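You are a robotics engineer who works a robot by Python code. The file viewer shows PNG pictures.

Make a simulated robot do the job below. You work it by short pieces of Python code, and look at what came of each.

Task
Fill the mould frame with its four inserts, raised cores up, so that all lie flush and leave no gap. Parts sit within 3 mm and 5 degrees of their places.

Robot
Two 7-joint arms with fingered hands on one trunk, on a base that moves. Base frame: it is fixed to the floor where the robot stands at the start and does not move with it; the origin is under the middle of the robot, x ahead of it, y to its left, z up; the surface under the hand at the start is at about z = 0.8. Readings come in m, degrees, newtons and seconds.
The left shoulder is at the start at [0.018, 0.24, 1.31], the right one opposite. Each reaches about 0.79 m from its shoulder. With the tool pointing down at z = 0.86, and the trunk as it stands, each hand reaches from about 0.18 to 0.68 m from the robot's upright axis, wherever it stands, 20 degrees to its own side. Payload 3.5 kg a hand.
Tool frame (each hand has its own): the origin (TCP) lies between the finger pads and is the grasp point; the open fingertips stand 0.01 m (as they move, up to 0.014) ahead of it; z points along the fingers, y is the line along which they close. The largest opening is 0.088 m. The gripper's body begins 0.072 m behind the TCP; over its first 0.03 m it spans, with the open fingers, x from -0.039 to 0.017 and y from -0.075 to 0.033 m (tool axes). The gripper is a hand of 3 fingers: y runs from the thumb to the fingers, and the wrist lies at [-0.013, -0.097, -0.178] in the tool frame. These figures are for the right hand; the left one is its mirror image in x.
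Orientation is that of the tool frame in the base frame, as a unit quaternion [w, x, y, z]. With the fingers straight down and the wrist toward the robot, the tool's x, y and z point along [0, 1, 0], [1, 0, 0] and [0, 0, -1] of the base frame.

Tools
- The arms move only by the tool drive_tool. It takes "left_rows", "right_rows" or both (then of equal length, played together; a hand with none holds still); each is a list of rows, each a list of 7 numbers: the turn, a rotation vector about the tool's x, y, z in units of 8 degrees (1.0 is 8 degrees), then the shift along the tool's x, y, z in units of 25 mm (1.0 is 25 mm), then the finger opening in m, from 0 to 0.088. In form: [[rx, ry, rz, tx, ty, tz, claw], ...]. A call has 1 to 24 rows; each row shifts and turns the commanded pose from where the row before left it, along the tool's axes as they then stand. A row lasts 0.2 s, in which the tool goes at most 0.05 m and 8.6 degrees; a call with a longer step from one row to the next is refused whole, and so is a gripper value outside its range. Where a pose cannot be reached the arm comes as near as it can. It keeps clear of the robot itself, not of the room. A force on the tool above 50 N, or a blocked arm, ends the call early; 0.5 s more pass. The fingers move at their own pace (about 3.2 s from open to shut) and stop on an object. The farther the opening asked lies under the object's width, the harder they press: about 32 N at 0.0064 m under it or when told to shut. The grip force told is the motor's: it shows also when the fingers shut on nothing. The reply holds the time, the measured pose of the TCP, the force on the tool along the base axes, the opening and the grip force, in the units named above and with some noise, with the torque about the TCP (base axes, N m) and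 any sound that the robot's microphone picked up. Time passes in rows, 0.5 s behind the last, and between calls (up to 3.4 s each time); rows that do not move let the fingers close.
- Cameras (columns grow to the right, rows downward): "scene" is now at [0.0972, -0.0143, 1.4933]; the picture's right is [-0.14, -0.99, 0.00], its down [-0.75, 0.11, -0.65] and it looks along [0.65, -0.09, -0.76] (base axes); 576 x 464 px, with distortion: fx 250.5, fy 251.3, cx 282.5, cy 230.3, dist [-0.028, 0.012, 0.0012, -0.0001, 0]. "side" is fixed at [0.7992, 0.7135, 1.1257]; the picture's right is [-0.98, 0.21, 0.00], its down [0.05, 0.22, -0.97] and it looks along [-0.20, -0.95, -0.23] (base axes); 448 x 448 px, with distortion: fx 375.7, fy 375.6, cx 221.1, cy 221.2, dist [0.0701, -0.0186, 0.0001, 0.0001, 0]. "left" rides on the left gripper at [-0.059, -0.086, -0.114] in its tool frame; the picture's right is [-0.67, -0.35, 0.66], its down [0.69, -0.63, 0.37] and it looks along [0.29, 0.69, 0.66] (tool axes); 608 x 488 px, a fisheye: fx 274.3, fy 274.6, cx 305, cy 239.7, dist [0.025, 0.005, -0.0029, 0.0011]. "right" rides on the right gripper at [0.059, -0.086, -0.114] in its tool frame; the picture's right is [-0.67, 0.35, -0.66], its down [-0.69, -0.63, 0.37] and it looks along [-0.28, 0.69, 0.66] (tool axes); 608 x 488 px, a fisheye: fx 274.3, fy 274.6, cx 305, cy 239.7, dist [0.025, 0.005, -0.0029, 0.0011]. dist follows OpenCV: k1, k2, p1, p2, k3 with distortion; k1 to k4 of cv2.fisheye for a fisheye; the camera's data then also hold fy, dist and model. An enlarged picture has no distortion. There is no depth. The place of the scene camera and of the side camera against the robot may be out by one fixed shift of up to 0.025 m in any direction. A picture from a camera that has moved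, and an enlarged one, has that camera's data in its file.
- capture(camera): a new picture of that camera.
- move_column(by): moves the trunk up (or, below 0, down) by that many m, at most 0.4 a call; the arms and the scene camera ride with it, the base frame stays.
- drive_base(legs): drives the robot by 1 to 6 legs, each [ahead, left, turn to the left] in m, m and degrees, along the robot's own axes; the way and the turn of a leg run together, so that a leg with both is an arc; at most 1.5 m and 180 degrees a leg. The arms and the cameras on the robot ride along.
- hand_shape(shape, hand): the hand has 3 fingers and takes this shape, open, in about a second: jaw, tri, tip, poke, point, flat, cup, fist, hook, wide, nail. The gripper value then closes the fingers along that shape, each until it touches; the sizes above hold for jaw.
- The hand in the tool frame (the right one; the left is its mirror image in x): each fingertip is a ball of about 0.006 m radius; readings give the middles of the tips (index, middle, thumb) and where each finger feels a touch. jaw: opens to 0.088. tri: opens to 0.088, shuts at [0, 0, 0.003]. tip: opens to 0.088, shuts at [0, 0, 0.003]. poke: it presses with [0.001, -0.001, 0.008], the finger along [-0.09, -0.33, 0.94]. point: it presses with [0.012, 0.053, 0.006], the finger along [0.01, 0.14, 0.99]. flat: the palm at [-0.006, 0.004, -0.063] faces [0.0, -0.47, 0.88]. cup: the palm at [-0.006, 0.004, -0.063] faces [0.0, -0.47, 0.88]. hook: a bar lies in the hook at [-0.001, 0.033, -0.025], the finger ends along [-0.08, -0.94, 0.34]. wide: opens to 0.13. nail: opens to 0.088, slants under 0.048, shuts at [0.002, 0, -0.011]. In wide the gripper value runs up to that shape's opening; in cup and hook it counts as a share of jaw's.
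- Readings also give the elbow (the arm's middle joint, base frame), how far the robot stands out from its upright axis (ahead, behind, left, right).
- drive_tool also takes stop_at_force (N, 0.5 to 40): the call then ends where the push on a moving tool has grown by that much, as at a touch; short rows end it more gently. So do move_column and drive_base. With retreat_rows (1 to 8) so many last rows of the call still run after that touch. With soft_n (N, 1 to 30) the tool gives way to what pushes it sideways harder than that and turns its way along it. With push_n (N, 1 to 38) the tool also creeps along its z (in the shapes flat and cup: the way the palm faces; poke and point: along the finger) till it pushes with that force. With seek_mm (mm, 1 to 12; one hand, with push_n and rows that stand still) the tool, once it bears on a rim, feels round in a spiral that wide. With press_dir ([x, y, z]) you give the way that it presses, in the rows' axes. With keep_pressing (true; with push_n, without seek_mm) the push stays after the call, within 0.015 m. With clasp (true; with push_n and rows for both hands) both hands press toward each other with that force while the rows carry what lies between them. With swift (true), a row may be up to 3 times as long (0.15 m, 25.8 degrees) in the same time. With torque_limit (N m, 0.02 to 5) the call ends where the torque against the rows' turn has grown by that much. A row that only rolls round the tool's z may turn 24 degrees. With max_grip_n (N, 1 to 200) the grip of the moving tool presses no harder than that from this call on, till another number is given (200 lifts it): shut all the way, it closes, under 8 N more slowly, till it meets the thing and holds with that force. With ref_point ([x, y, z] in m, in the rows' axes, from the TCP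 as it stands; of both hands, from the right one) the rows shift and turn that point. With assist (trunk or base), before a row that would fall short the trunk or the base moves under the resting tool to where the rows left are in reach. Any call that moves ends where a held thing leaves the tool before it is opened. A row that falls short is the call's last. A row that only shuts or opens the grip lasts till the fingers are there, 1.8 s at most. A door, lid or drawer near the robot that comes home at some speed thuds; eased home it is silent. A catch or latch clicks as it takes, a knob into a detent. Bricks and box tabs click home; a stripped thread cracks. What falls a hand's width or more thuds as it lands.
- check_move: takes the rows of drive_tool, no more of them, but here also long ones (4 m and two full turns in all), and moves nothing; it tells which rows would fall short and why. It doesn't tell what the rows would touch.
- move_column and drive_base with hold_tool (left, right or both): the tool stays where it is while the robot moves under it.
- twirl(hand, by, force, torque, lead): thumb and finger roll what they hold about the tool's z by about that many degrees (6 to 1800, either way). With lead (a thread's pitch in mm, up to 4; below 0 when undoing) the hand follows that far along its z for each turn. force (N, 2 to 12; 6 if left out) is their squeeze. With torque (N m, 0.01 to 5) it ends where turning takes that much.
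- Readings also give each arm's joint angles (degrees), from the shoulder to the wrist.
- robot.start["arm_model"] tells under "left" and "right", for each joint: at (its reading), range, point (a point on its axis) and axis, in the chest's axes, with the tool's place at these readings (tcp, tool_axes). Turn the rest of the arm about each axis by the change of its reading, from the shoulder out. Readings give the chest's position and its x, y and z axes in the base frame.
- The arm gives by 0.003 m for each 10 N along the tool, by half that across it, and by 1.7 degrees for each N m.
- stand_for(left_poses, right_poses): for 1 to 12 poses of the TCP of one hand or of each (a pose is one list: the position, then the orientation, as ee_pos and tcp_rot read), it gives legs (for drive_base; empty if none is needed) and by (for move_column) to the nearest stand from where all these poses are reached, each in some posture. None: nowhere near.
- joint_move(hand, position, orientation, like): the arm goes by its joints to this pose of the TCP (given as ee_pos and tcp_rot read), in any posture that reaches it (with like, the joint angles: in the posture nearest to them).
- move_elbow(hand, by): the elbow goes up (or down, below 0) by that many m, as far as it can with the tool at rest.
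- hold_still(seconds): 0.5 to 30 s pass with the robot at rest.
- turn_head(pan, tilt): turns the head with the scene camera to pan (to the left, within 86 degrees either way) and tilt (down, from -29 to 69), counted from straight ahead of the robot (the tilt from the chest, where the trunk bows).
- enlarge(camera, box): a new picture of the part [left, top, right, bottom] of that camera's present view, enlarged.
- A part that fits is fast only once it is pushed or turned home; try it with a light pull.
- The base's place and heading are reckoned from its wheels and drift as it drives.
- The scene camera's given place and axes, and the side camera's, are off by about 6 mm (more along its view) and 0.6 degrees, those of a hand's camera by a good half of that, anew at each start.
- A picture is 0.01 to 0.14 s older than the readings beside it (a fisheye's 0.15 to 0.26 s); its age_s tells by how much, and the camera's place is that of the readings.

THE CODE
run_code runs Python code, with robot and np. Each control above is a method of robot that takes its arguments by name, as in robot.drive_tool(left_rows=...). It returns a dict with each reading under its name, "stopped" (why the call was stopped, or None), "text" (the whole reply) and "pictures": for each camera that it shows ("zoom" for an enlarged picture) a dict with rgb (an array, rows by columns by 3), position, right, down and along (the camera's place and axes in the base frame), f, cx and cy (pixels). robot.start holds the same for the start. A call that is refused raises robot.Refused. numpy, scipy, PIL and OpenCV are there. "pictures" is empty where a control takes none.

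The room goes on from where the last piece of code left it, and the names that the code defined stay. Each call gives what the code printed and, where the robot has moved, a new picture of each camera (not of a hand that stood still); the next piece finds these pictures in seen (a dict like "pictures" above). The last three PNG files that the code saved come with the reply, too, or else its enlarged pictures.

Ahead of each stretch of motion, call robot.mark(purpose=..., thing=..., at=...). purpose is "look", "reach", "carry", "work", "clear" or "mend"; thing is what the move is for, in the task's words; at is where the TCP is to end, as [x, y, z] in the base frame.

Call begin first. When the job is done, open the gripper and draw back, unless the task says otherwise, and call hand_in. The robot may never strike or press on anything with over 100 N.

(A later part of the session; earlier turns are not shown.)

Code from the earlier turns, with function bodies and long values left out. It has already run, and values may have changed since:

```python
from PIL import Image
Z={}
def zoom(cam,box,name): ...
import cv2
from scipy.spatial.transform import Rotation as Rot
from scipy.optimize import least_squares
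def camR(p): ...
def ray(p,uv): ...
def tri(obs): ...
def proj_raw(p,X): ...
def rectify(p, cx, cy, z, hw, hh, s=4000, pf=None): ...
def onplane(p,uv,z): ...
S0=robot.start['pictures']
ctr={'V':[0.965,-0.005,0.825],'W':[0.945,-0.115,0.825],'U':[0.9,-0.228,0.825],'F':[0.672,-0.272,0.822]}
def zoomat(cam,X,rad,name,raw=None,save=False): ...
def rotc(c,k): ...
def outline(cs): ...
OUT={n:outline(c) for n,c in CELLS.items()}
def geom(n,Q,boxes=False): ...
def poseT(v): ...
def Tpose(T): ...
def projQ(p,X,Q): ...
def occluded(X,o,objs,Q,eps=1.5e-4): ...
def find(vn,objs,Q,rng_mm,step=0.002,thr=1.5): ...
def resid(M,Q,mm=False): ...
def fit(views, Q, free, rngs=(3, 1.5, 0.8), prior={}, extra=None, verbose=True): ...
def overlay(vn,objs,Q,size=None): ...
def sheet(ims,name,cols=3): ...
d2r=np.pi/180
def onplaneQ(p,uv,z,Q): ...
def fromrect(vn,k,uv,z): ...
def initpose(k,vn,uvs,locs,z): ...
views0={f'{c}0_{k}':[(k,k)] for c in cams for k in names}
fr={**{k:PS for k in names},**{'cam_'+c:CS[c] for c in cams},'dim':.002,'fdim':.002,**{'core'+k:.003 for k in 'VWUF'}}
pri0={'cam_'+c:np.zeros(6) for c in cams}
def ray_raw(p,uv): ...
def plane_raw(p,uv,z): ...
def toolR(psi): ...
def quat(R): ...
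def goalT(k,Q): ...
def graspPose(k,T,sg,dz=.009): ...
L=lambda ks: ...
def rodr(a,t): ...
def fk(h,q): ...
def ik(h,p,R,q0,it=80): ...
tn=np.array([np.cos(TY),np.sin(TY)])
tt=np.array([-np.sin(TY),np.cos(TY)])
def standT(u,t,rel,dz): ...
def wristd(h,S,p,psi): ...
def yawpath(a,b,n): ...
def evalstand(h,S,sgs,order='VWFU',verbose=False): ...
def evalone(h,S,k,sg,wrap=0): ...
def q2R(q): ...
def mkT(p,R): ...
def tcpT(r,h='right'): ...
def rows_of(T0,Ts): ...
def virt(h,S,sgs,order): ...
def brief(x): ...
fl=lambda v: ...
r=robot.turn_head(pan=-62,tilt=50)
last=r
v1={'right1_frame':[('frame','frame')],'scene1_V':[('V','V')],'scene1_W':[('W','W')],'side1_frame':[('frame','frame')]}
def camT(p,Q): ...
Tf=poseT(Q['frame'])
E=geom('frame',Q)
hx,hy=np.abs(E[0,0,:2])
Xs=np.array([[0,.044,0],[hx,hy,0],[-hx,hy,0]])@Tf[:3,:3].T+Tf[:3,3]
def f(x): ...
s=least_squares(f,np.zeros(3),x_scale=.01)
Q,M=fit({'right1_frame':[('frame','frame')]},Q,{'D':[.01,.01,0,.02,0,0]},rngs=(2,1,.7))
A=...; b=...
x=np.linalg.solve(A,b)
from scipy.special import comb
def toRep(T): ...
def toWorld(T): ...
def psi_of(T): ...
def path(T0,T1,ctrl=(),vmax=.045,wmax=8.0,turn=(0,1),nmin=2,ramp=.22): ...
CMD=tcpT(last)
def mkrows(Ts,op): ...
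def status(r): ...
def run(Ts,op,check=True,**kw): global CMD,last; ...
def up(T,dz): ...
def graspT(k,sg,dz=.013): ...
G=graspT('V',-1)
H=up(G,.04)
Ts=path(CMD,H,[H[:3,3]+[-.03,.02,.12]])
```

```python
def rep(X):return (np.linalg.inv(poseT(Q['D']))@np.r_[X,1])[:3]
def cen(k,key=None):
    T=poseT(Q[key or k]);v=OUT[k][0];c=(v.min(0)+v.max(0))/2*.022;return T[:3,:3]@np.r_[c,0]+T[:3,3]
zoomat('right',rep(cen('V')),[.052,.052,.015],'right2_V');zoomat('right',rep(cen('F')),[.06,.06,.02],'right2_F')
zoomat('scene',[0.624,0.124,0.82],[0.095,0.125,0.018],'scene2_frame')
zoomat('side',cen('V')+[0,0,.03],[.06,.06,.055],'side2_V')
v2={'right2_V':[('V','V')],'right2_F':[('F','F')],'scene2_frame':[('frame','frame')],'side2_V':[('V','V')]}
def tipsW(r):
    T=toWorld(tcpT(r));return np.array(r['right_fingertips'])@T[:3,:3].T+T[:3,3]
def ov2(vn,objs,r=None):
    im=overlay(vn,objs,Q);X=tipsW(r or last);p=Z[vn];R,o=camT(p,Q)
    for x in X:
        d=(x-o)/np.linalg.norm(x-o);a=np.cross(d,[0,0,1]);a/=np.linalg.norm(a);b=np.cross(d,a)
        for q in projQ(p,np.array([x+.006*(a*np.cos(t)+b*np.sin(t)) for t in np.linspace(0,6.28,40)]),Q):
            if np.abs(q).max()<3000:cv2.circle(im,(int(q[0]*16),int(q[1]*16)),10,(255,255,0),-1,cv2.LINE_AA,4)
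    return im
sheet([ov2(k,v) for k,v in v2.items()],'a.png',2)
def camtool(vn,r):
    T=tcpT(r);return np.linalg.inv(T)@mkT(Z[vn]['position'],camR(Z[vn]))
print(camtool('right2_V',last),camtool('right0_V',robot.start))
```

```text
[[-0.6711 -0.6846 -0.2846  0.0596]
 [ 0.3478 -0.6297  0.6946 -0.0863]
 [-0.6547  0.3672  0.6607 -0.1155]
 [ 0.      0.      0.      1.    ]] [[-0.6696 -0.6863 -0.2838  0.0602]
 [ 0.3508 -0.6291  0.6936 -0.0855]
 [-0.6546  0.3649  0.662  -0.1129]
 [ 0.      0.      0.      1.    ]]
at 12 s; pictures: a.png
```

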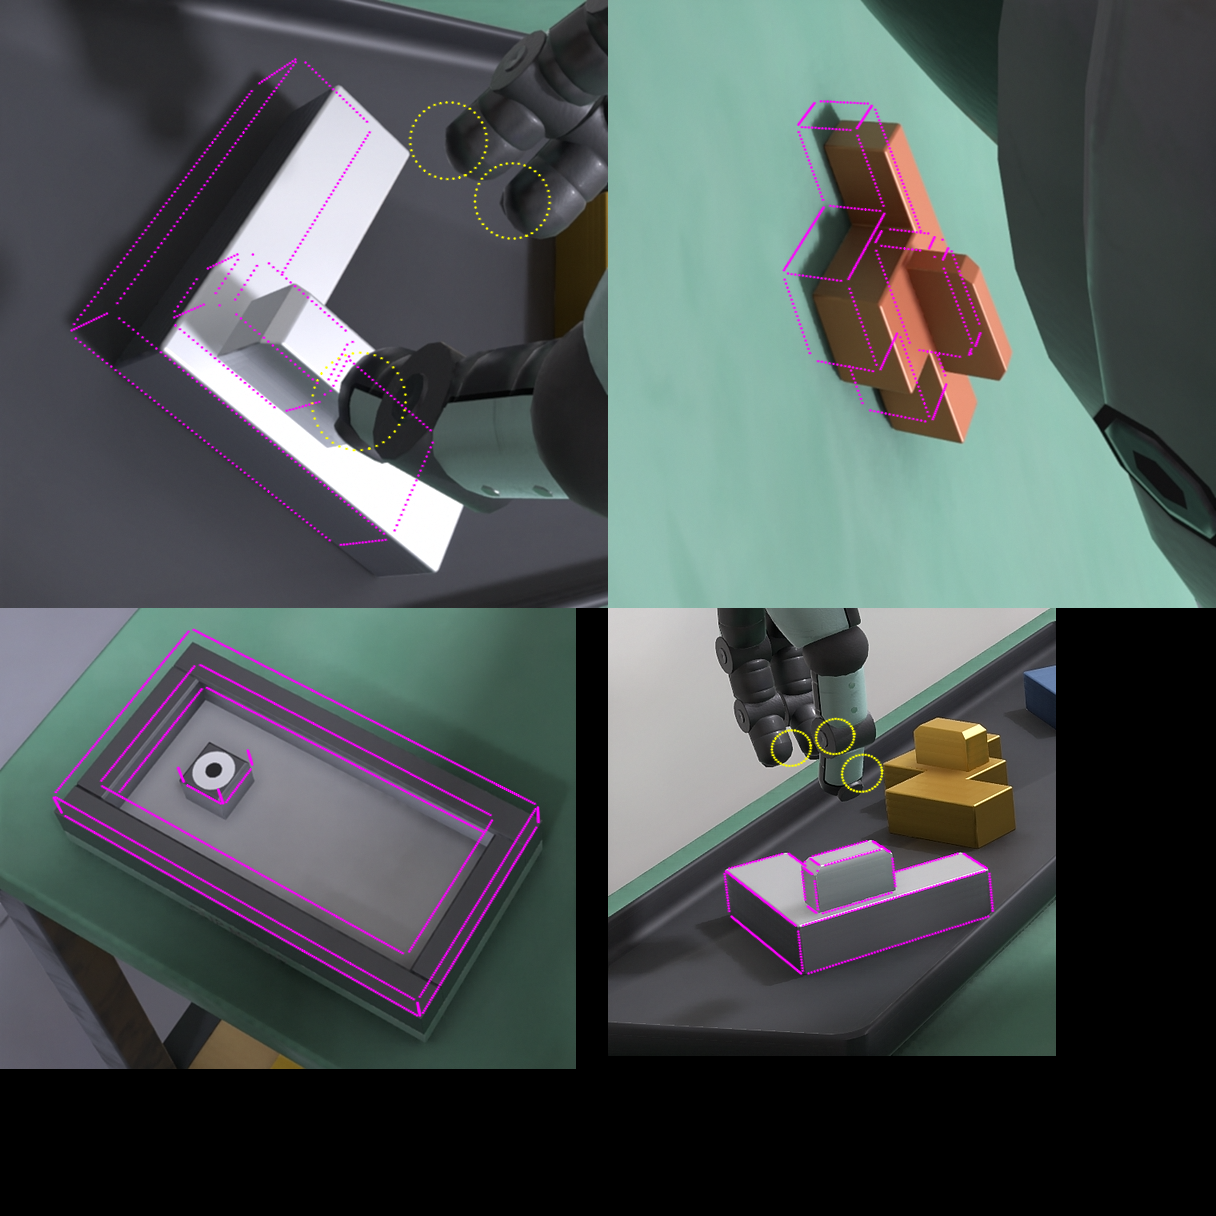

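```python
def corner(k,loc,key=None,z=0):
    V,N=OUT[k];i=np.argmin(np.linalg.norm(V-loc,axis=1));T=poseT(Q[key or k]);return T[:3,:3]@np.r_[V[i]*Q['dim'][0]+N[i]*Q['dim'][1],z]+T[:3,3]
for v in('right2_V','right2_F'):Z[v]['shot']='s2'
Q['s2']=np.zeros(6)
Xs=np.array([corner('V',l) for l in[(.5,-2.5),(-.5,-2.5),(.5,.5),(-2.5,.5)]]);uvF=projQ(Z['right2_F'],cen('F')[None],Q)[0]+[29,21]
def f(x):
    Q['s2']=x.copy();return np.r_[(projQ(Z['right2_V'],Xs,Q)-[(338,86),(411,155),(163,349),(436,571)]).ravel()/1.5,(projQ(Z['right2_F'],cen('F')[None],Q)[0]-uvF)/3,x/.01]
s=least_squares(f,np.zeros(6),x_scale=.01);print(s.x,f(s.x))
Q,M=fit({k:v2[k] for k in('right2_V','right2_F')},Q,{'s2':.01},rngs=(1.5,.8,.5));print(Q['s2'])
now=robot.check_move(right_rows=[[0,0,0,0,0,0,.032]]);print(now)
print('cam now',Z['right2_V']['position'],'seen',seen['right']['position'],'reply',last['pictures'].get('right',{}).get('position'))
T=tcpT(last)
zoomat('right',T[:3,3]+[0,0,.003],[.033,.033,.012],'right2_tips');zoomat('side',toWorld(T)[:3,3]+[.005,0,.005],[.035,.035,.03],'side2_tips')
Z['right2_tips']['shot']='s2'
sheet([Z['right2_tips']['rgb'],cv2.resize(Z['side2_tips']['rgb'],None,fx=1,fy=1),overlay('right2_V',[('V','V')],Q)],'a.png')
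```

```text
[ 0.008   0.0049 -0.0028 -0.0005 -0.003   0.0001] [ 0.6527  0.2657  0.024   0.5725 -0.7944 -0.7501  0.2624  0.2266  0.0017 -0.4461  0.8006  0.493  -0.278  -0.0506 -0.3007  0.008 ]
right2_V:V n236 0.07 | right2_F:F n259 0.09
[ 0.0083  0.0036 -0.0043 -0.0005  0.0002 -0.0005]
{'stopped': None, 'text': 'every row is in reach\nright fingertips at the last pose, as now bent (base frame): [[0.987, -0.008, 0.87], [0.975, -0.015, 0.871], [0.959, 0.026, 0.872]]', 'every row is in reach': '', 'right fingertips at the last pose, as now bent (base frame)': [[0.987, -0.008, 0.87], [0.975, -0.015, 0.871], [0.959, 0.026, 0.872]], 'pictures': {}}
cam now [0.9743 0.1127 0.9895] seen [0.9743 0.1127 0.9895] reply None
at 12 s; pictures: scene, side, a.png
```

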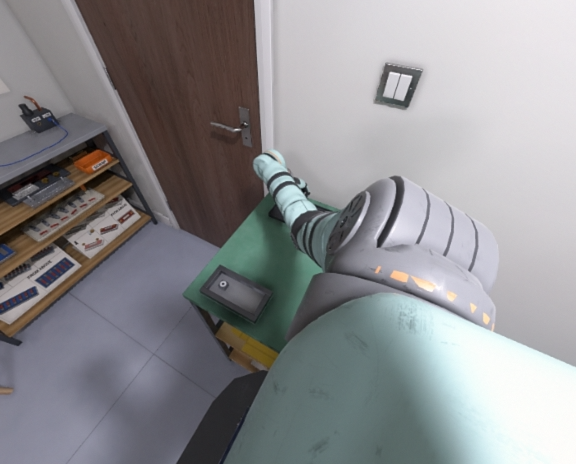

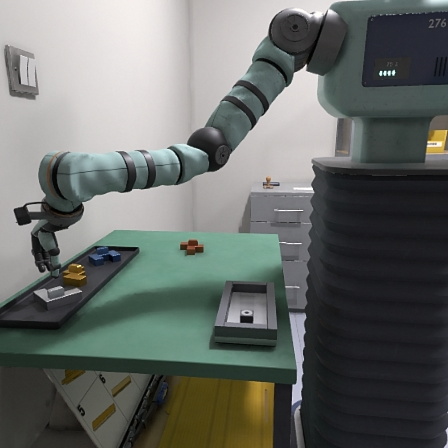

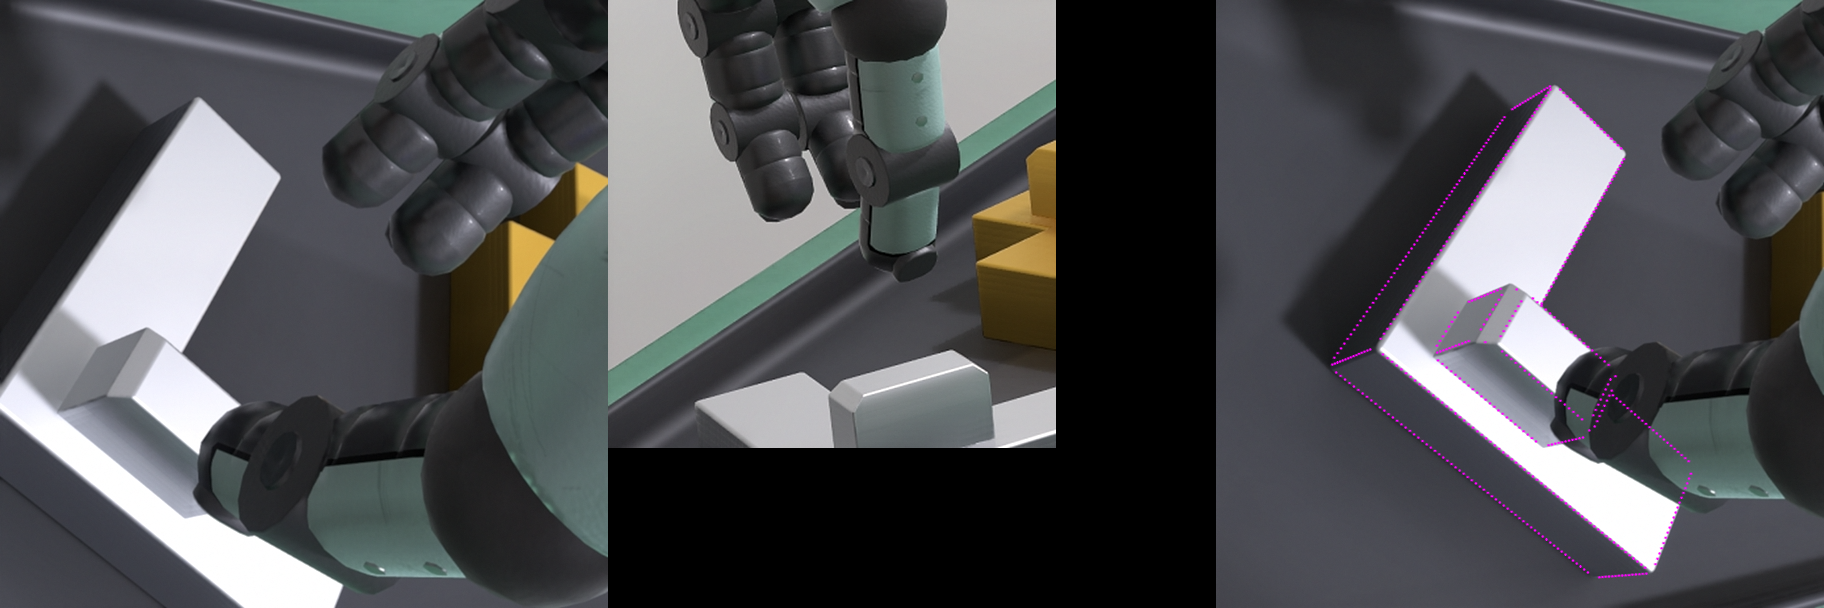

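```python
def rayQ(p,uv,Q):
    R,t=camT(p,Q);d=R@np.array([(uv[0]-p['cx'])/p['f'],(uv[1]-p['cy'])/p['f'],1]);return t,d/np.linalg.norm(d)
def triQ(obs,Q):
    A=np.zeros((3,3));b=np.zeros(3);Ls=[]
    for n,uv in obs.items():
        o,d=rayQ(Z[n],uv,Q);M=np.eye(3)-np.outer(d,d);A+=M;b+=M@o;Ls.append((o,M))
    x=np.linalg.solve(A,b);return x,np.array([1000*np.linalg.norm(M@(x-o)) for o,M in Ls])
tob=[{'right2_tips':(366,163),'side2_tips':(170,187)},{'right2_tips':(432,231),'side2_tips':(248,173)},{'right2_tips':(250,468),'side2_tips':(288,243)}]
r2=last
for o,w in zip(tob,tipsW(r2)):
    x,e=triQ(o,Q);print(x,e,(x-w)*1000,[6e-3*Z[n]['f']/np.linalg.norm(x-Z[n]['position']) for n in o])
Z['right1_frame']['shot']='s1';Q['s1']=np.zeros(6)
for k in views0:
    if k.startswith('right'):Z[k]['shot']='s0'
Q['s0']=np.zeros(6)
def extra(Q):
    T=poseT(Q['D'])@tcpT(r2);X=np.array(r2['right_fingertips'])@T[:3,:3].T+T[:3,3]
    return np.concatenate([(projQ(Z[n],x[None],Q)[0]-uv)/12 for x,o in zip(X,tob) for n,uv in o.items()])
va={**views0,'right1_frame':[('frame','frame')],'right2_V':[('V','V')],'right2_F':[('F','F')]}
SS=[.001]*3+[.002]*3
fr2={**fr,'D':[.02,.02,0,.02,0,0],'s0':SS,'s1':SS,'s2':SS}
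pri={**pri0,'D':np.zeros(6),'s0':np.zeros(6),'s1':np.zeros(6),'s2':np.zeros(6)}
Q2,M=fit(va,Q,fr2,rngs=(.8,.7,.6,.6),prior=pri,extra=extra,verbose=False)
for k,v in Q2.items():print(k,v*1000)
print(extra(Q2)*12)
for QQ in(Q,Q2):
    Ti=np.linalg.inv(poseT(QQ['V']));print([((Ti@np.r_[triQ(o,QQ)[0],1])[:3]-np.r_[QQ['coreV'],0])*1000 for o in tob])
```

```text
[ 0.9885 -0.0022  0.8709] [0.1996 0.1996] [5.5456 1.5478 0.9475] [np.float64(45.573676272266255), np.float64(28.29085099155946)]
[ 0.9767 -0.0114  0.8694] [0.4427 0.4427] [ 6.0769  0.5974 -0.8786] [np.float64(43.727642962943634), np.float64(28.068677090284655)]
[0.9602 0.0325 0.8704] [0.2087 0.2087] [ 6.5006  2.4711 -0.9559] [np.float64(52.35006381461825), np.float64(29.735036260231528)]
dim [21.9293  0.3051 17.0097 25.8588 10.5991 16.3458  2.4946]
fdim [14.7411  0.1166 17.7177  1.1912  0.3183]
coreV [-11.031    0.3144]
coreW [ 6.7169 -0.2572]
coreU [ 0.1514 -0.0087]
coreF [-4.2946  0.4894]
cam_scene [-8.7071  2.6772 15.3642  0.0096  5.4512  1.9597]
cam_side [ 5.6239  6.3176 -3.2161 -1.3521 -3.6365 -0.4921]
cam_left [-0.3316  0.4584 -0.5239 -0.1055  3.7273  1.7917]
cam_right [-2.8473 -0.3929 -0.8455 -1.4288  1.0247 -1.1062]
V [970.9715  18.5472 822.1618 582.8309   0.       0.    ]
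W [ 943.3563 -109.8962  822.0212 -578.3513    0.        0.    ]
U [ 902.8885 -233.116   822.2112  480.8036    0.        0.    ]
F [ 673.5254 -270.9742  818.5098 -211.7492    0.        0.    ]
frame [ 624.0608  126.2907  830.8646 -314.7014    0.        0.    ]
D [-1.7918 -3.2051  0.      8.317   0.      0.    ]
s2 [ 0.6416  0.3826 -1.49   -0.0694  0.3356 -0.7832]
s1 [ 0.037  -0.4998 -0.2706 -0.1957  0.0207  0.2818]
s0 [ 0.2257 -0.1987  1.5828 -0.1026 -0.1927  0.3779]
[-8.3137 -2.6418 -4.6951 10.338  -0.7931 -0.7748 -4.7257  3.4931 11.295  -4.1355  1.4861 -0.9455]
[array([ 11.4485, -24.6543,  50.3345]), array([ -3.4312, -25.8781,  48.8282]), array([ 6.9448, 19.8721, 49.849 ])]
[array([ 11.399, -24.668,  50.046]), array([ -3.4159, -25.8763,  48.5458]), array([ 6.9431, 19.6957, 49.5788])]
at 12 s; pictures: none, as the robot has not moved
```

```python
XN=mkT([.0595,-.086,-.114],(Rot.from_matrix([camtool('right2_V',r2)[:3,:3],camtool('right0_V',robot.start)[:3,:3]]).mean()).as_matrix())
def settcp(vn,T,shot):
    C=T@XN;p=Z[vn];p['rep_pos']=p.get('rep_pos',p['position']);p['position']=C[:3,3];p['right'],p['down'],p['along']=C[:3,:3].T;p['shot']=shot;p['tcp']=T
for k in views0:
    if k.startswith('right'):settcp(k,tcpT(robot.start),'s0')
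settcp('right1_frame',tcpT(r),'s1')
for k in('right2_V','right2_F','right2_tips'):settcp(k,tcpT(r2),'s2')
Q=Q2
for s_ in('s0','s1','s2'):Q[s_]=np.zeros(6)
def trueTCP(vn,Q):
    R,t=camT(Z[vn],Q);k=Q['cam_right'];return mkT(t,R)@np.linalg.inv(XN@mkT(k[:3],Rot.from_rotvec(k[3:]).as_matrix()))
def extra(Q):
    T=trueTCP('right2_V',Q);X=np.array(r2['right_fingertips'])@T[:3,:3].T+T[:3,3]
    return np.concatenate([(projQ(Z[n],x[None],Q)[0]-uv)/w for x,o,w in zip(X,tob,(4,4,7)) for n,uv in o.items()])
for s_,vs in(('s0',[k for k in views0 if k.startswith('right')]),('s1',['right1_frame']),('s2',['right2_V','right2_F'])):
    Q,M=fit({k:va[k] for k in vs},Q,{s_:[.003]*3+[.003]*3},rngs=(2,1,.6));print(Q[s_]*1000)
Q,M=fit(va,Q,fr2,rngs=(.6,.6,.6),prior=pri,extra=extra,verbose=False)
for k in('dim','cam_right','D','s0','s1','s2','V','F','frame'):print(k,Q[k]*1000)
print(extra(Q))
def graspW(k,sg,dz=.013,dx=.0015):
    p,a=graspPose(k,poseT(Q[k]),sg,dz);R=toolR(a);return mkT(p+R[:,0]*dx,R)
Tt=trueTCP('right2_V',Q);Dl=np.linalg.inv(Tt)@graspW('V',-1);print('move in tool',Dl[:3,3]*1000,Rot.from_matrix(Dl[:3,:3]).as_rotvec()/d2r)
```

```text
right0_V:V n252 0.09 | right0_W:W n258 0.12 | right0_U:U n250 0.15 | right0_F:F n242 0.08 | right0_frame:frame n781 0.14
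[ 0.7254  0.5048  0.4995 -0.6715  1.048   1.4721]
right1_frame:frame n540 0.10
[ 1.0845  0.6698 -0.753   1.868  -1.2436 -2.5114]
right2_V:V n240 0.07 | right2_F:F n251 0.09
[ 0.6186  0.6364 -0.2339 -1.0381 -0.503  -2.0609]
dim [21.9987  0.3076 17.0652 25.9426 10.6345 16.3959  2.5027]
cam_right [-3.7366 -0.7525 -0.5989 -0.3199  0.613  -2.0647]
D [-0.7772  0.7496  0.      5.0803  0.      0.    ]
s0 [ 0.1361 -0.2778  0.8483 -0.6221  1.2674  0.3091]
s1 [ 0.1081 -0.5079 -0.357   0.6567 -0.4574 -1.006 ]
s2 [-0.1041  0.5076 -0.2975 -0.5874 -0.3564  0.057 ]
V [972.3805  19.2453 820.8393 583.1732   0.       0.    ]
F [ 674.0832 -271.2803  817.2001 -211.364     0.        0.    ]
frame [ 624.3457  127.2233  829.5902 -314.2956    0.        0.    ]
[-1.2097 -0.127  -0.7672  1.6245  0.6903  0.4651 -0.7966 -0.0449  1.9716 -0.0905  0.3015 -0.662 ]
move in tool [-5.0383 -3.4314 39.8375] [-0.1032  0.0785  0.0159]
at 12 s; pictures: none, as the robot has not moved
```

```python
def flat(T):return mkT(T[:3,3],toolR(psi_of(T)))
G=flat(CMD@Dl);G[:3,3]+=.4*(tcpT(r2)[:3,3]-CMD[:3,3])
run(path(CMD,G,[G[:3,3]+[0,0,.028]],vmax=.012),.032,check=False)
NS=[2]
def shot(items,side=()):
    # items: name -> (centre in world, radius, objs)
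    NS[0]+=1;s=f's{NS[0]}';Q[s]=np.zeros(6);pri[s]=np.zeros(6);V={};raw=robot.capture(camera='right')['pictures']['right']
    for n,(c,rad,objs) in items.items():
        vn=f'right{NS[0]}_{n}';zoomat('right',rep(c),rad,vn,raw);settcp(vn,tcpT(last),s);Z[vn]['r']=last;V[vn]=objs
    return s,V
s3,v3=shot({'V':(cen('V'),[.048,.048,.012],[('V','V')])})
Q,M=fit(v3,Q,{s3:[.003]*3+[.002]*3},rngs=(2,1,.5));print(Q[s3]*1000)
Tt=trueTCP('right3_V',Q);Dl=np.linalg.inv(Tt)@graspW('V',-1);print('move in tool',Dl[:3,3]*1000,Rot.from_matrix(Dl[:3,:3]).as_rotvec()/d2r)
zoomat('side',cen('V')+[0,0,.01],[.05,.05,.03],'side3_V')
def tipsW(r,vn=None):
    T=trueTCP(vn,Q) if vn else toWorld(tcpT(r));return np.array(r['right_fingertips'])@T[:3,:3].T+T[:3,3]
def ov2(vn,objs,ref):
    im=overlay(vn,objs,Q);X=tipsW(Z[ref]['r'],ref);p=Z[vn];R,o=camT(p,Q)
    for x in X:
        d=(x-o)/np.linalg.norm(x-o);a=np.cross(d,[0,0,1]);a/=np.linalg.norm(a);b=np.cross(d,a)
        for q in projQ(p,np.array([x+.006*(a*np.cos(t)+b*np.sin(t)) for t in np.linspace(0,6.28,40)]),Q):
            if np.abs(q).max()<3000:cv2.circle(im,(int(q[0]*16),int(q[1]*16)),10,(255,255,0),-1,cv2.LINE_AA,4)
    return im
sheet([ov2(v,[('V','V')],'right3_V') for v in('right3_V','side3_V')],'a.png',2)
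```

```text
t 13.5 stopped None pos [0.9666 0.0088 0.835 ] psi -56.87 err mm [1.6337 0.096  1.1466] deg [-0.0325  0.1099  0.1598]
  F [0.3, -0.4, 0.4] M [0.01, -0.02, 0.02] open 0.0297 grip 0.0 tips [[0.0051, 0.0219, 0.0039], [-0.0097, 0.022, 0.0036], [-0.0006, -0.0224, 0.0026]] q [21.8, 32.1, 34.0, 44.2, 6.5, -98.1, 124.8] elbow [0.6615, -0.0614, 1.0883] chest [0.2247, -0.0975, 1.3092]
   {"right joints allow a turn about the tool's z of": [10.0, -100.0]}
right3_V:V n218 0.09
[-1.1327 -0.7116  2.9935 -0.9216 -0.0445 -1.4434]
move in tool [ 0.1229 -0.6413  4.2526] [ 0.0129  0.1366 -0.0701]
at 14 s; pictures: scene, right, side, a.png
```

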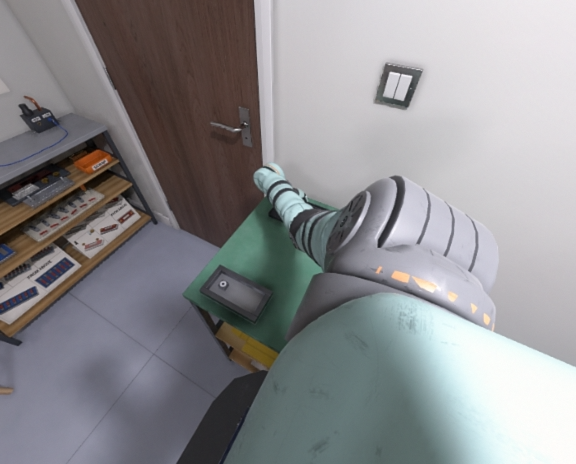

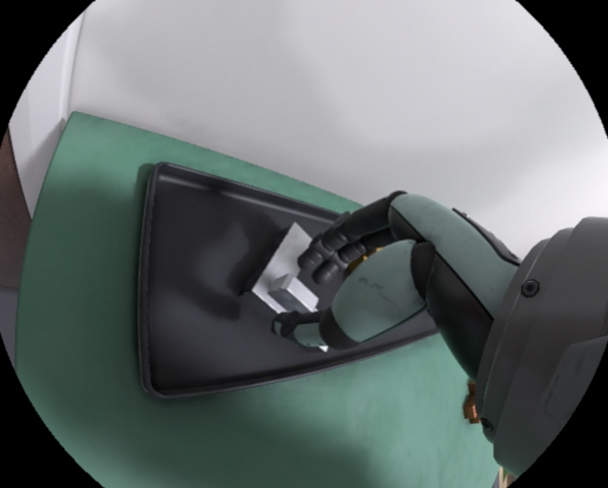

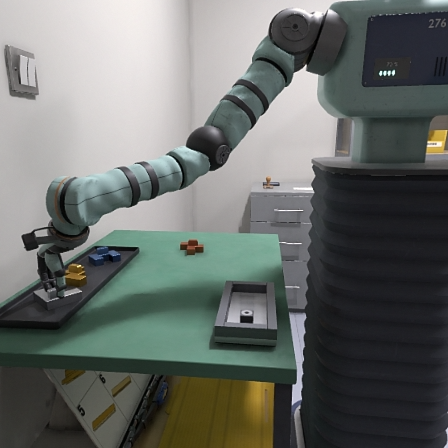

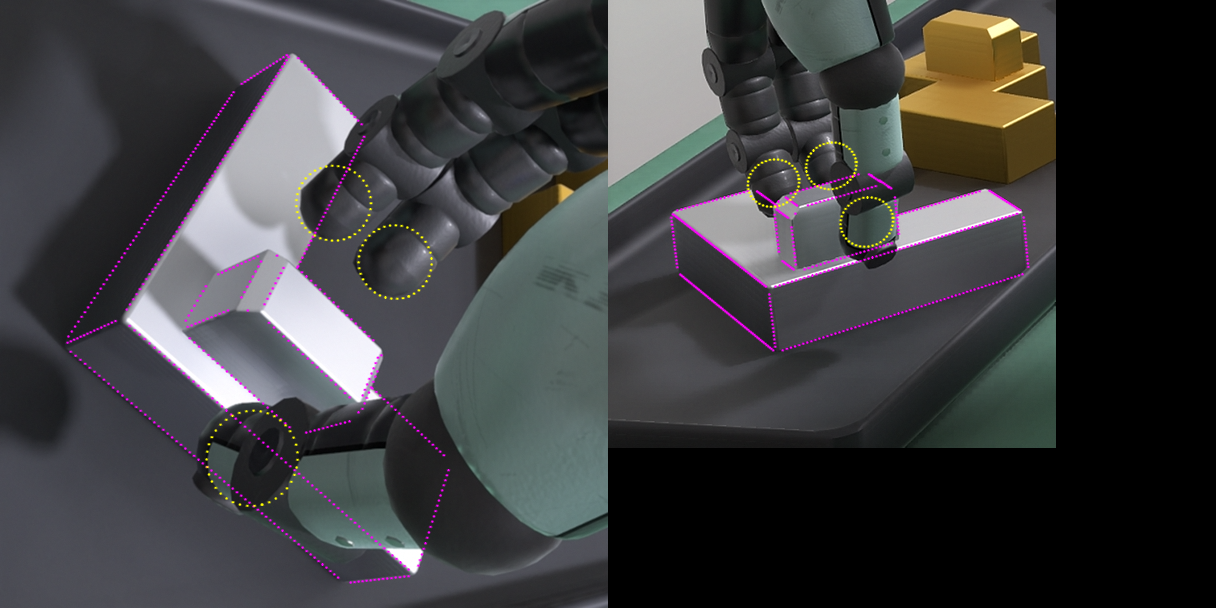

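```python
s4,v4=shot({'V':(cen('V'),[.048,.048,.012],[('V','V')])})
Q,M=fit(v4,Q,{s4:[.003]*3+[.002]*3},rngs=(2,1,.5));print(Q[s4]*1000,Z['right4_V']['age_s'],Z['right3_V']['age_s'],Z['right4_V']['rep_pos'],Z['right3_V']['rep_pos'],Z['right4_V']['position'])
Tt=trueTCP('right4_V',Q);Dl=np.linalg.inv(Tt)@graspW('V',-1);print('move in tool',Dl[:3,3]*1000,Rot.from_matrix(Dl[:3,:3]).as_rotvec()/d2r)
zoomat('side',cen('V')+[0,0,.01],[.05,.05,.03],'side4_V')
sheet([ov2(v,[('V','V')],'right4_V') for v in('right4_V','side4_V')],'a.png',2)
```

```text
right4_V:V n219 0.09
[-1.1454 -0.7124  2.9944 -0.9063 -0.0879 -1.4033] 0.206 0.206 [0.9681 0.1121 0.9496] [0.9681 0.1121 0.9496] [0.9696 0.1134 0.9489]
move in tool [ 0.1253 -0.6389  4.2516] [ 0.0135  0.134  -0.0678]
at 14 s; pictures: a.png
```

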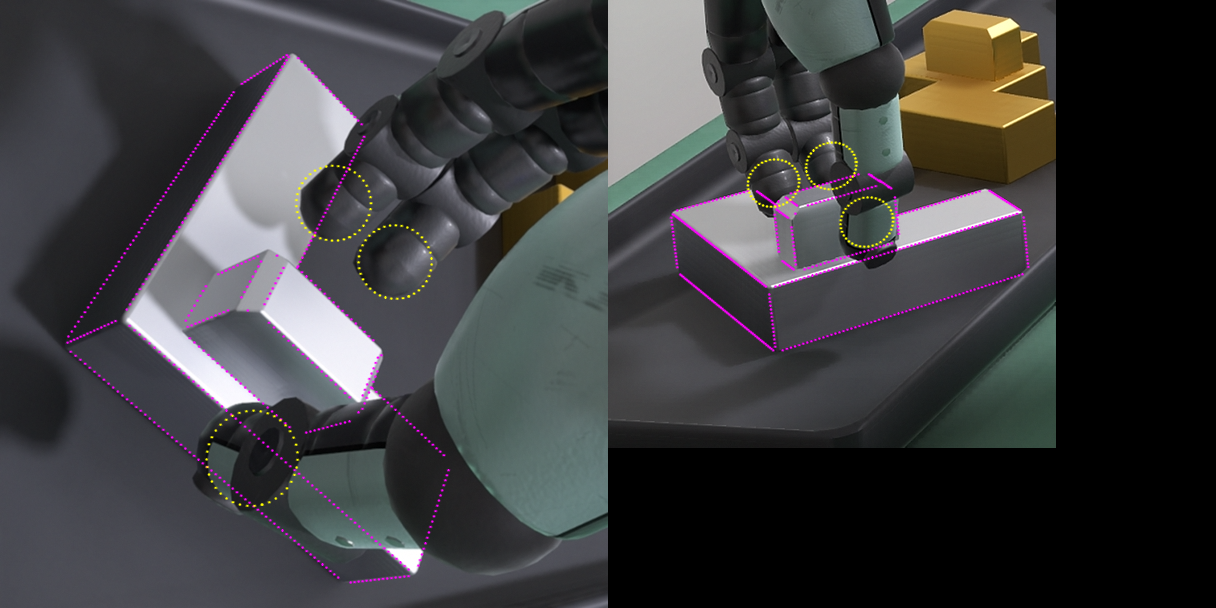

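```python
run([CMD,CMD],0.,check=False,max_grip_n=22);print(last['text'])
s5,v5=shot({'V':(cen('V'),[.048,.048,.012],[('V','V')])})
Q,M=fit(v5,Q,{s5:[.003]*3+[.01]*3},rngs=(2.5,1,.5));print(Q[s5]*1000)
Tt=trueTCP('right5_V',Q);Dl=np.linalg.inv(Tt)@graspW('V',-1);print('move in tool',Dl[:3,3]*1000,Rot.from_matrix(Dl[:3,:3]).as_rotvec()/d2r)
zoomat('side',cen('V')+[0,0,.01],[.05,.05,.03],'side5_V')
sheet([ov2(v,[('V','V')],'right5_V') for v in('right5_V','side5_V')],'a.png',2)
```

```text
t 15.2 stopped None pos [0.9664 0.0089 0.8345] psi -57.01 err mm [1.4337 0.196  0.6466] deg [-0.0325  0.1099  0.0173]
  F [-0.2, 1.0, 0.3] M [0.02, -0.02, -0.08] open 0.0051 grip 22.0 tips [[0.0061, 0.0086, 0.0025], [-0.0085, 0.0079, 0.0032], [0.0008, -0.0115, 0.0022]] q [21.9, 32.1, 33.9, 43.9, 6.4, -97.9, 124.9] elbow [0.6613, -0.0612, 1.0911] chest [0.2246, -0.0978, 1.3092]
   {'right_mean force': [0.14, -0.33, 0.16], 'right_touch': [[0.0063, 0.0049, 0.0024], [-0.0094, 0.0049, 0.0034], [0.001, -0.0073, 0.0023]], "right joints allow a turn about the tool's z of": [10.0, -100.0]}
clock: 15.2
left_ee_pos: [0.2264, 0.3285, 1.0436]
left_tcp_rot: [-0.001, 0.157, 0.988, -0.001]
left_force: [0.9, 0.5, 1.0]
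left_mean force: [0.39, 0.1, 0.0]
left_torque: [-0.04, -0.04, -0.03]
left_opening: 0.0877
left_finger_force: 0.0
left_shape: jaw
left_fingertips: [[-0.0053, 0.0489, 0.0018], [0.0087, 0.05, 0.003], [0.0003, -0.0504, 0.0009]]
left_joint angles: [10.3, -6.1, -15.0, 130.8, 34.1, -132.2, 58.1]
left_elbow: [0.0682, 0.0716, 1.019]
right_ee_pos: [0.9664, 0.0089, 0.8345]
right_tcp_rot: [0.0, 0.959, 0.284, -0.001]
right_force: [-0.2, 1.0, 0.3]
right_mean force: [0.14, -0.33, 0.16]
right_torque: [0.02, -0.02, -0.08]
right_opening: 0.0051
right_finger_force: 22.0
right_shape: jaw
right_fingertips: [[0.0061, 0.0086, 0.0025], [-0.0085, 0.0079, 0.0032], [0.0008, -0.0115, 0.0022]]
right_touch: [[0.0063, 0.0049, 0.0024], [-0.0094, 0.0049, 0.0034], [0.001, -0.0073, 0.0023]]
right_joint angles: [21.9, 32.1, 33.9, 43.9, 6.4, -97.9, 124.9]
right_elbow: [0.6613, -0.0612, 1.0911]
right joints allow a turn about the tool's z of: [10.0, -100.0]
trunk travel left (down, up): [-0.383, 0.072]
robot x, y, heading: [0.2296, -0.0749, 72.0]
stands out: [0.447, 0.262, 0.299, 0.709]
chest position: [0.2246, -0.0978, 1.3092]
chest axes: [[0.309, 0.9509, -0.0161], [-0.9511, 0.309, 0.0015], [0.0064, 0.0148, 0.9999]]
head pan, tilt: [-61.9, 49.9]
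right5_V:V n216 0.08
[-5.2965 -0.6     0.1201  0.4506  7.1143 50.5161]
move in tool [-0.3091 -0.7058  0.7594] [-0.2739  0.4382  2.7647]
at 15 s; pictures: scene, right, side, a.png
```

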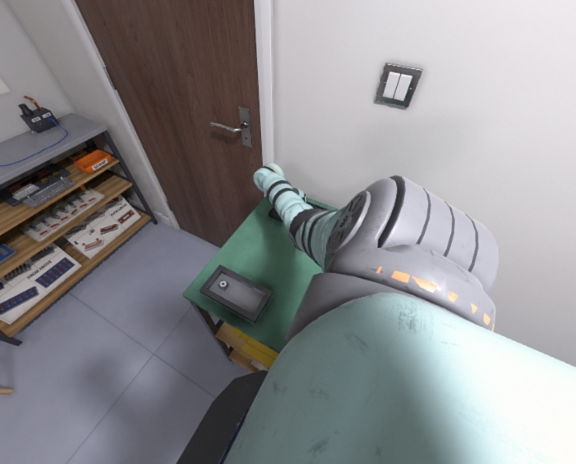

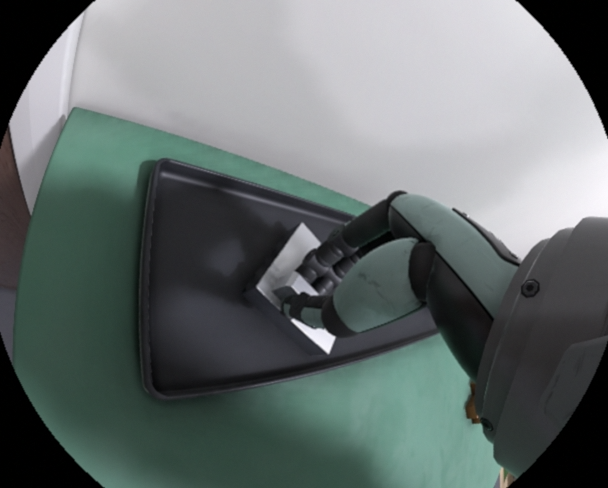

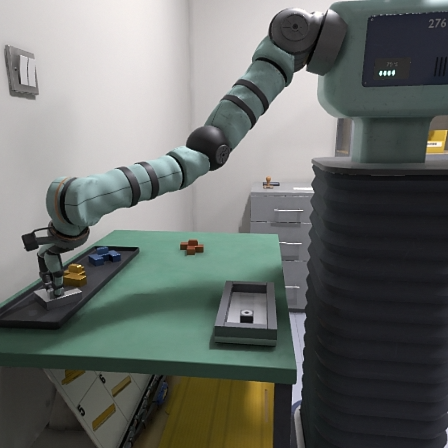

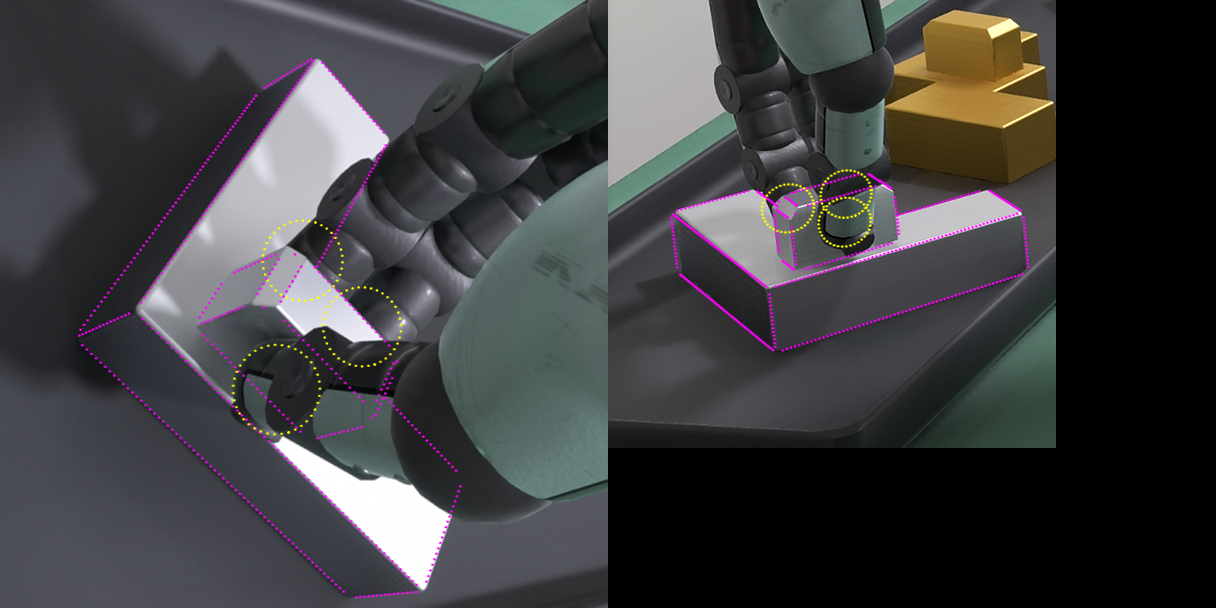

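```python
Hh=np.linalg.inv(Tt)@poseT(Q['V'])
Gp=toRep(goalT('V',Q)@np.linalg.inv(Hh));H=flat(up(Gp,.026))
robot.mark(purpose='carry',thing='silver V insert',at=fl(Gp[:3,3]))
Ts=path(CMD,H,[CMD[:3,3]+[0,0,.06],CMD[:3,3]+[0,0,.09],H[:3,3]+[0,0,.05]],vmax=.032,turn=(.12,.9));print(len(Ts))
run(Ts+[H]*3,0.);
```

```text
18
t 17.9 stopped stopped in row 12 (right hand): the held thing left the tool; the commanded pose is now the measured one pos [0.7369 0.1236 0.9084] psi -27.07 err mm [113.8385 -60.3982  39.0563] deg [  0.      0.    -11.535]
  F [0.6, -0.3, 0.4] M [0.0, -0.01, -0.01] open 0.0001 grip 11.8 tips [[0.0068, 0.004, 0.0042], [-0.0089, 0.0035, 0.0029], [0.0002, -0.0041, 0.0015]] q [7.7, 0.6, 17.1, 104.2, 7.3, -129.1, 118.9] elbow [0.4935, -0.0806, 1.0118] chest [0.224, -0.0973, 1.3084]
   {"right joints allow a turn about the tool's z of": [90.0, -360.0], 'stopped in row 12 (right hand)': 'the held thing left the tool; the commanded pose is now the measured one'}
at 18 s; pictures: scene, right, side
```

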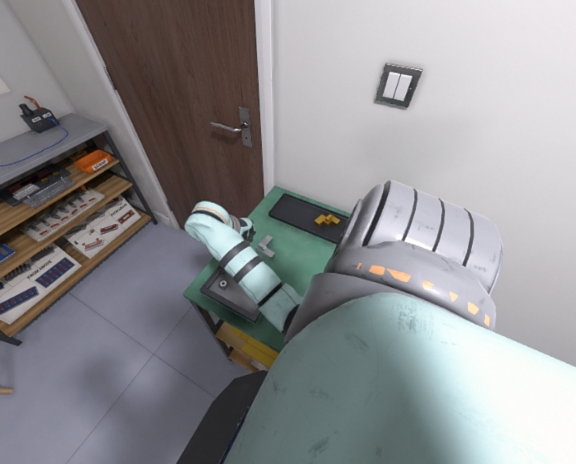

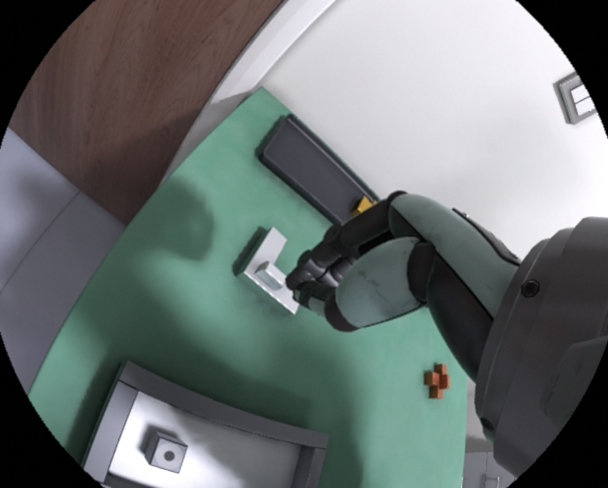

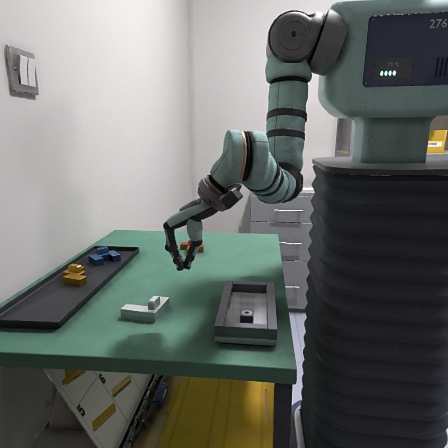

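```python
CMD=tcpT(last)
pV=plane_raw(seen['side'],(146,312),.808);print(pV)
s6,v6=shot({'V':(pV,[.06,.06,.02],[('V','V')]),'F':(cen('F'),[.06,.06,.02],[('F','F')]),'frame':(Q['frame'][:3]+[.02,0,0],[.06,.11,.01],[('frame','frame')])})
zoomat('side',pV+[0,0,.01],[.055,.055,.025],'side6_V')
Q,M=fit({k:v6[k] for k in('right6_F','right6_frame')},Q,{s6:[.006]*3+[.01]*3},rngs=(5,3,1.5,.6));print(Q[s6]*1000)
sheet([Z['right6_V']['rgb'],Z['side6_V']['rgb'],overlay('right6_frame',[('frame','frame')],Q),overlay('right6_F',[('F','F')],Q)],'a.png',2)
print(last['text'])
```

```text
[0.8025 0.0656 0.808 ]
right6_F:F n215 0.15 | right6_frame:frame n296 0.38
[ -1.0057   0.8302   2.9965   2.9454 -15.1002  -2.1731]
clock: 17.9
left_ee_pos: [0.2242, 0.3297, 1.0438]
left_tcp_rot: [0.0, 0.157, 0.988, -0.001]
left_force: [-0.6, -1.2, -0.6]
left_torque: [0.01, -0.02, 0.02]
left_opening: 0.0877
left_finger_force: 0.0
left_shape: jaw
left_fingertips: [[-0.0053, 0.0489, 0.0018], [0.0087, 0.05, 0.003], [0.0003, -0.0504, 0.0009]]
left_joint angles: [10.4, -6.2, -15.1, 130.7, 34.0, -132.2, 58.1]
left_elbow: [0.0682, 0.0716, 1.019]
right_ee_pos: [0.7369, 0.1236, 0.9084]
right_tcp_rot: [0.0, 0.853, 0.522, 0.0]
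right_force: [0.6, -0.3, 0.4]
right_torque: [0.0, -0.01, -0.01]
right_opening: 0.0001
right_finger_force: 11.8
right_shape: jaw
right_fingertips: [[0.0068, 0.004, 0.0042], [-0.0089, 0.0035, 0.0029], [0.0002, -0.0041, 0.0015]]
right_joint angles: [7.7, 0.6, 17.1, 104.2, 7.3, -129.1, 118.9]
right_elbow: [0.4935, -0.0806, 1.0118]
right joints allow a turn about the tool's z of: [90.0, -360.0]
trunk travel left (down, up): [-0.383, 0.072]
robot x, y, heading: [0.2296, -0.0749, 72.0]
stands out: [0.448, 0.262, 0.302, 0.458]
chest position: [0.224, -0.0973, 1.3084]
chest axes: [[0.309, 0.9509, -0.0162], [-0.951, 0.3091, 0.0], [0.005, 0.0154, 0.9999]]
head pan, tilt: [-61.9, 49.9]
stopped in row 12 (right hand): the held thing left the tool; the commanded pose is now the measured one
at 18 s; pictures: a.png
```

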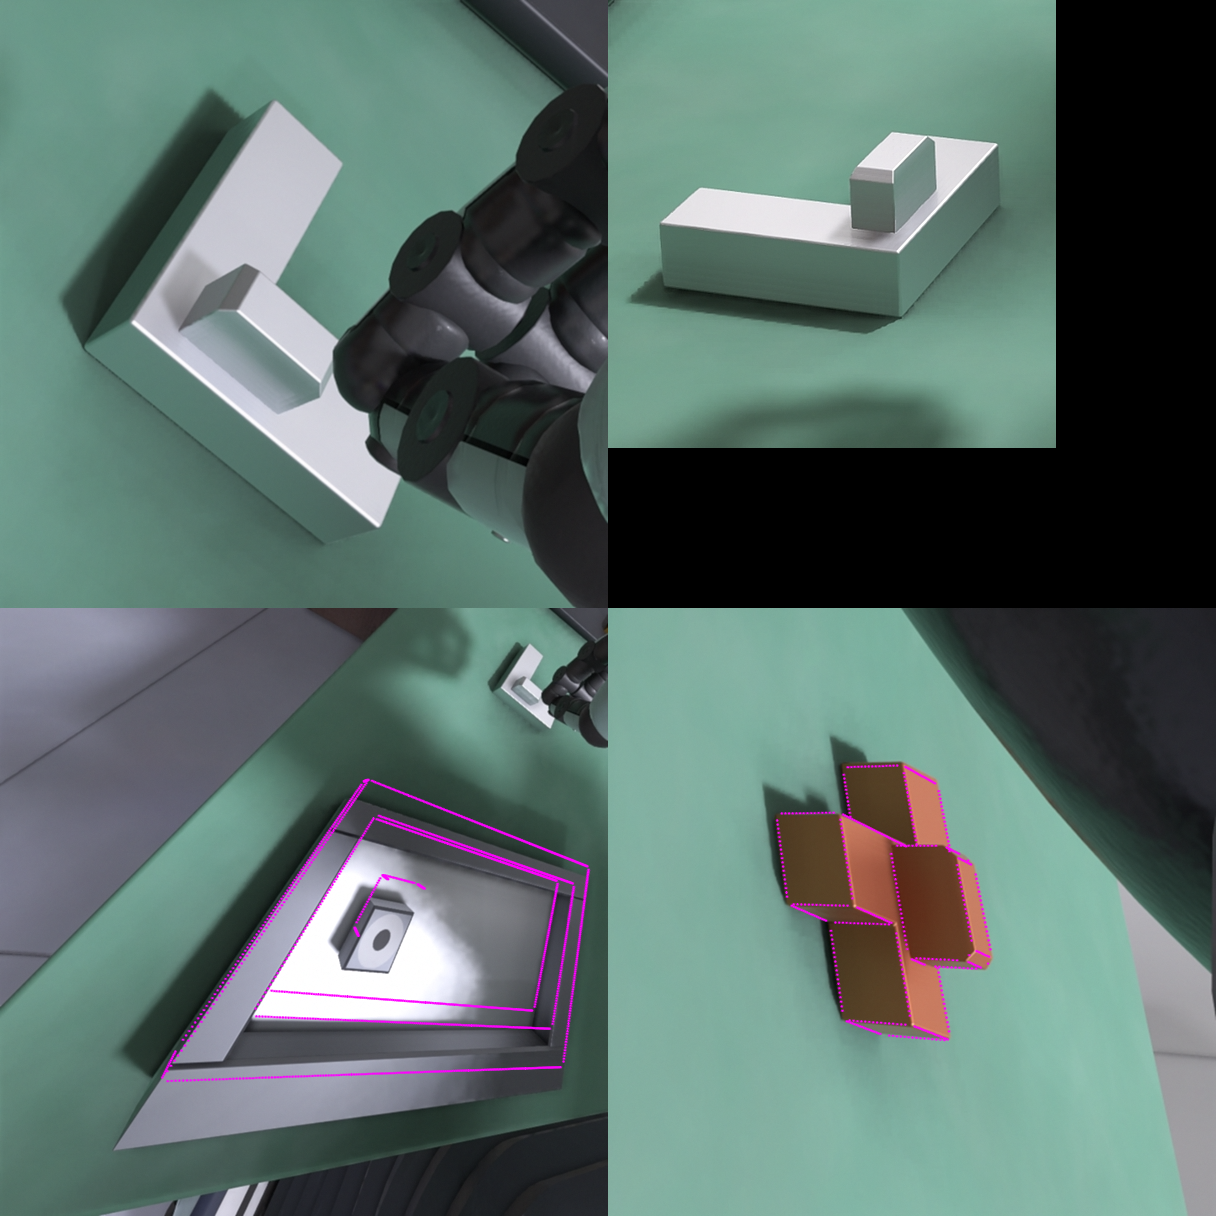

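```python
zt=Q['F'][2]
a=onplaneQ(Z['side6_V'],(290,251),zt,Q);b=onplaneQ(Z['side6_V'],(52,224),zt,Q);yaw=np.arctan2(*(b-a)[1::-1])+np.pi/2
Q['V0']=Q['V'].copy()
for k in va:va[k]=[(n,'V0' if key=='V' else key) for n,key in va[k]]
Q['V']=np.r_[a-poseT([0,0,0,yaw,0,0])[:3,:3]@[.0107,.0107,0],yaw,0,0]
Q,M=fit({'side6_V':[('V','V')]},Q,{'V':[.01,.01,0,.05,0,0]},rngs=(1.5,.8,.5));print(Q['V'],Q['V'][3]/d2r)
G=toRep(graspW('V',-1,dz=.0105));G=mkT(G[:3,3],toolR(psi_of(G)+2.5*d2r));H=up(G,.022)
robot.mark(purpose='mend',thing='silver V insert',at=fl(G[:3,3]))
Ts=path(CMD,H,[H[:3,3]+[0,0,.045]],vmax=.02);print(len(Ts))
run(Ts+[H]*3,.03)
s7,v7=shot({'V':(cen('V'),[.05,.05,.012],[('V','V')]),'F':(cen('F'),[.06,.06,.02],[('F','F')])})
Q,M=fit(v7,Q,{s7:[.003]*3+[.002]*3},rngs=(3,2,1,.5));print(Q[s7]*1000)
Tt=trueTCP('right7_V',Q);Dl=np.linalg.inv(Tt)@graspW('V',-1,dz=.0105);print('move in tool',Dl[:3,3]*1000,Rot.from_matrix(Dl[:3,:3]).as_rotvec()/d2r)
zoomat('side',cen('V')+[-.015,0,.015],[.045,.045,.03],'side7_V')
sheet([ov2(v,[('V','V')],'right7_V') for v in('right7_V','side7_V')],'a.png',2)
```

```text
side6_V:V n241 0.10
[0.7916 0.0993 0.8172 1.1191 0.     0.    ] 64.12105014270682
7
t 20.0 stopped None pos [0.7884 0.0853 0.8479] psi -23.83 err mm [ 0.0554 -0.772  -1.8001] deg [ 0.0665  0.3172 -0.1574]
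  F [-0.7, -0.4, 0.4] M [-0.05, 0.01, 0.01] open 0.0306 grip 0.1 tips [[0.0058, 0.0216, 0.003], [-0.0092, 0.0214, 0.0023], [-0.0008, -0.0218, 0.0023]] q [0.8, 12.7, 14.5, 95.0, 12.8, -112.4, 116.4] elbow [0.5437, -0.1325, 1.018] chest [0.225, -0.0979, 1.308]
   {'right_mean force': [0.08, -0.1, -0.07], "right joints allow a turn about the tool's z of": [90.0, -100.0]}
right7_V:V n239 0.07 | right7_F:F n239 0.09
[-0.8729 -0.4775  1.2274  1.0716 -1.1885  2.1057]
move in tool [ 1.1198  0.1442 21.3925] [-0.2798 -0.0107  2.4635]
at 20 s; pictures: scene, right, side, a.png
```

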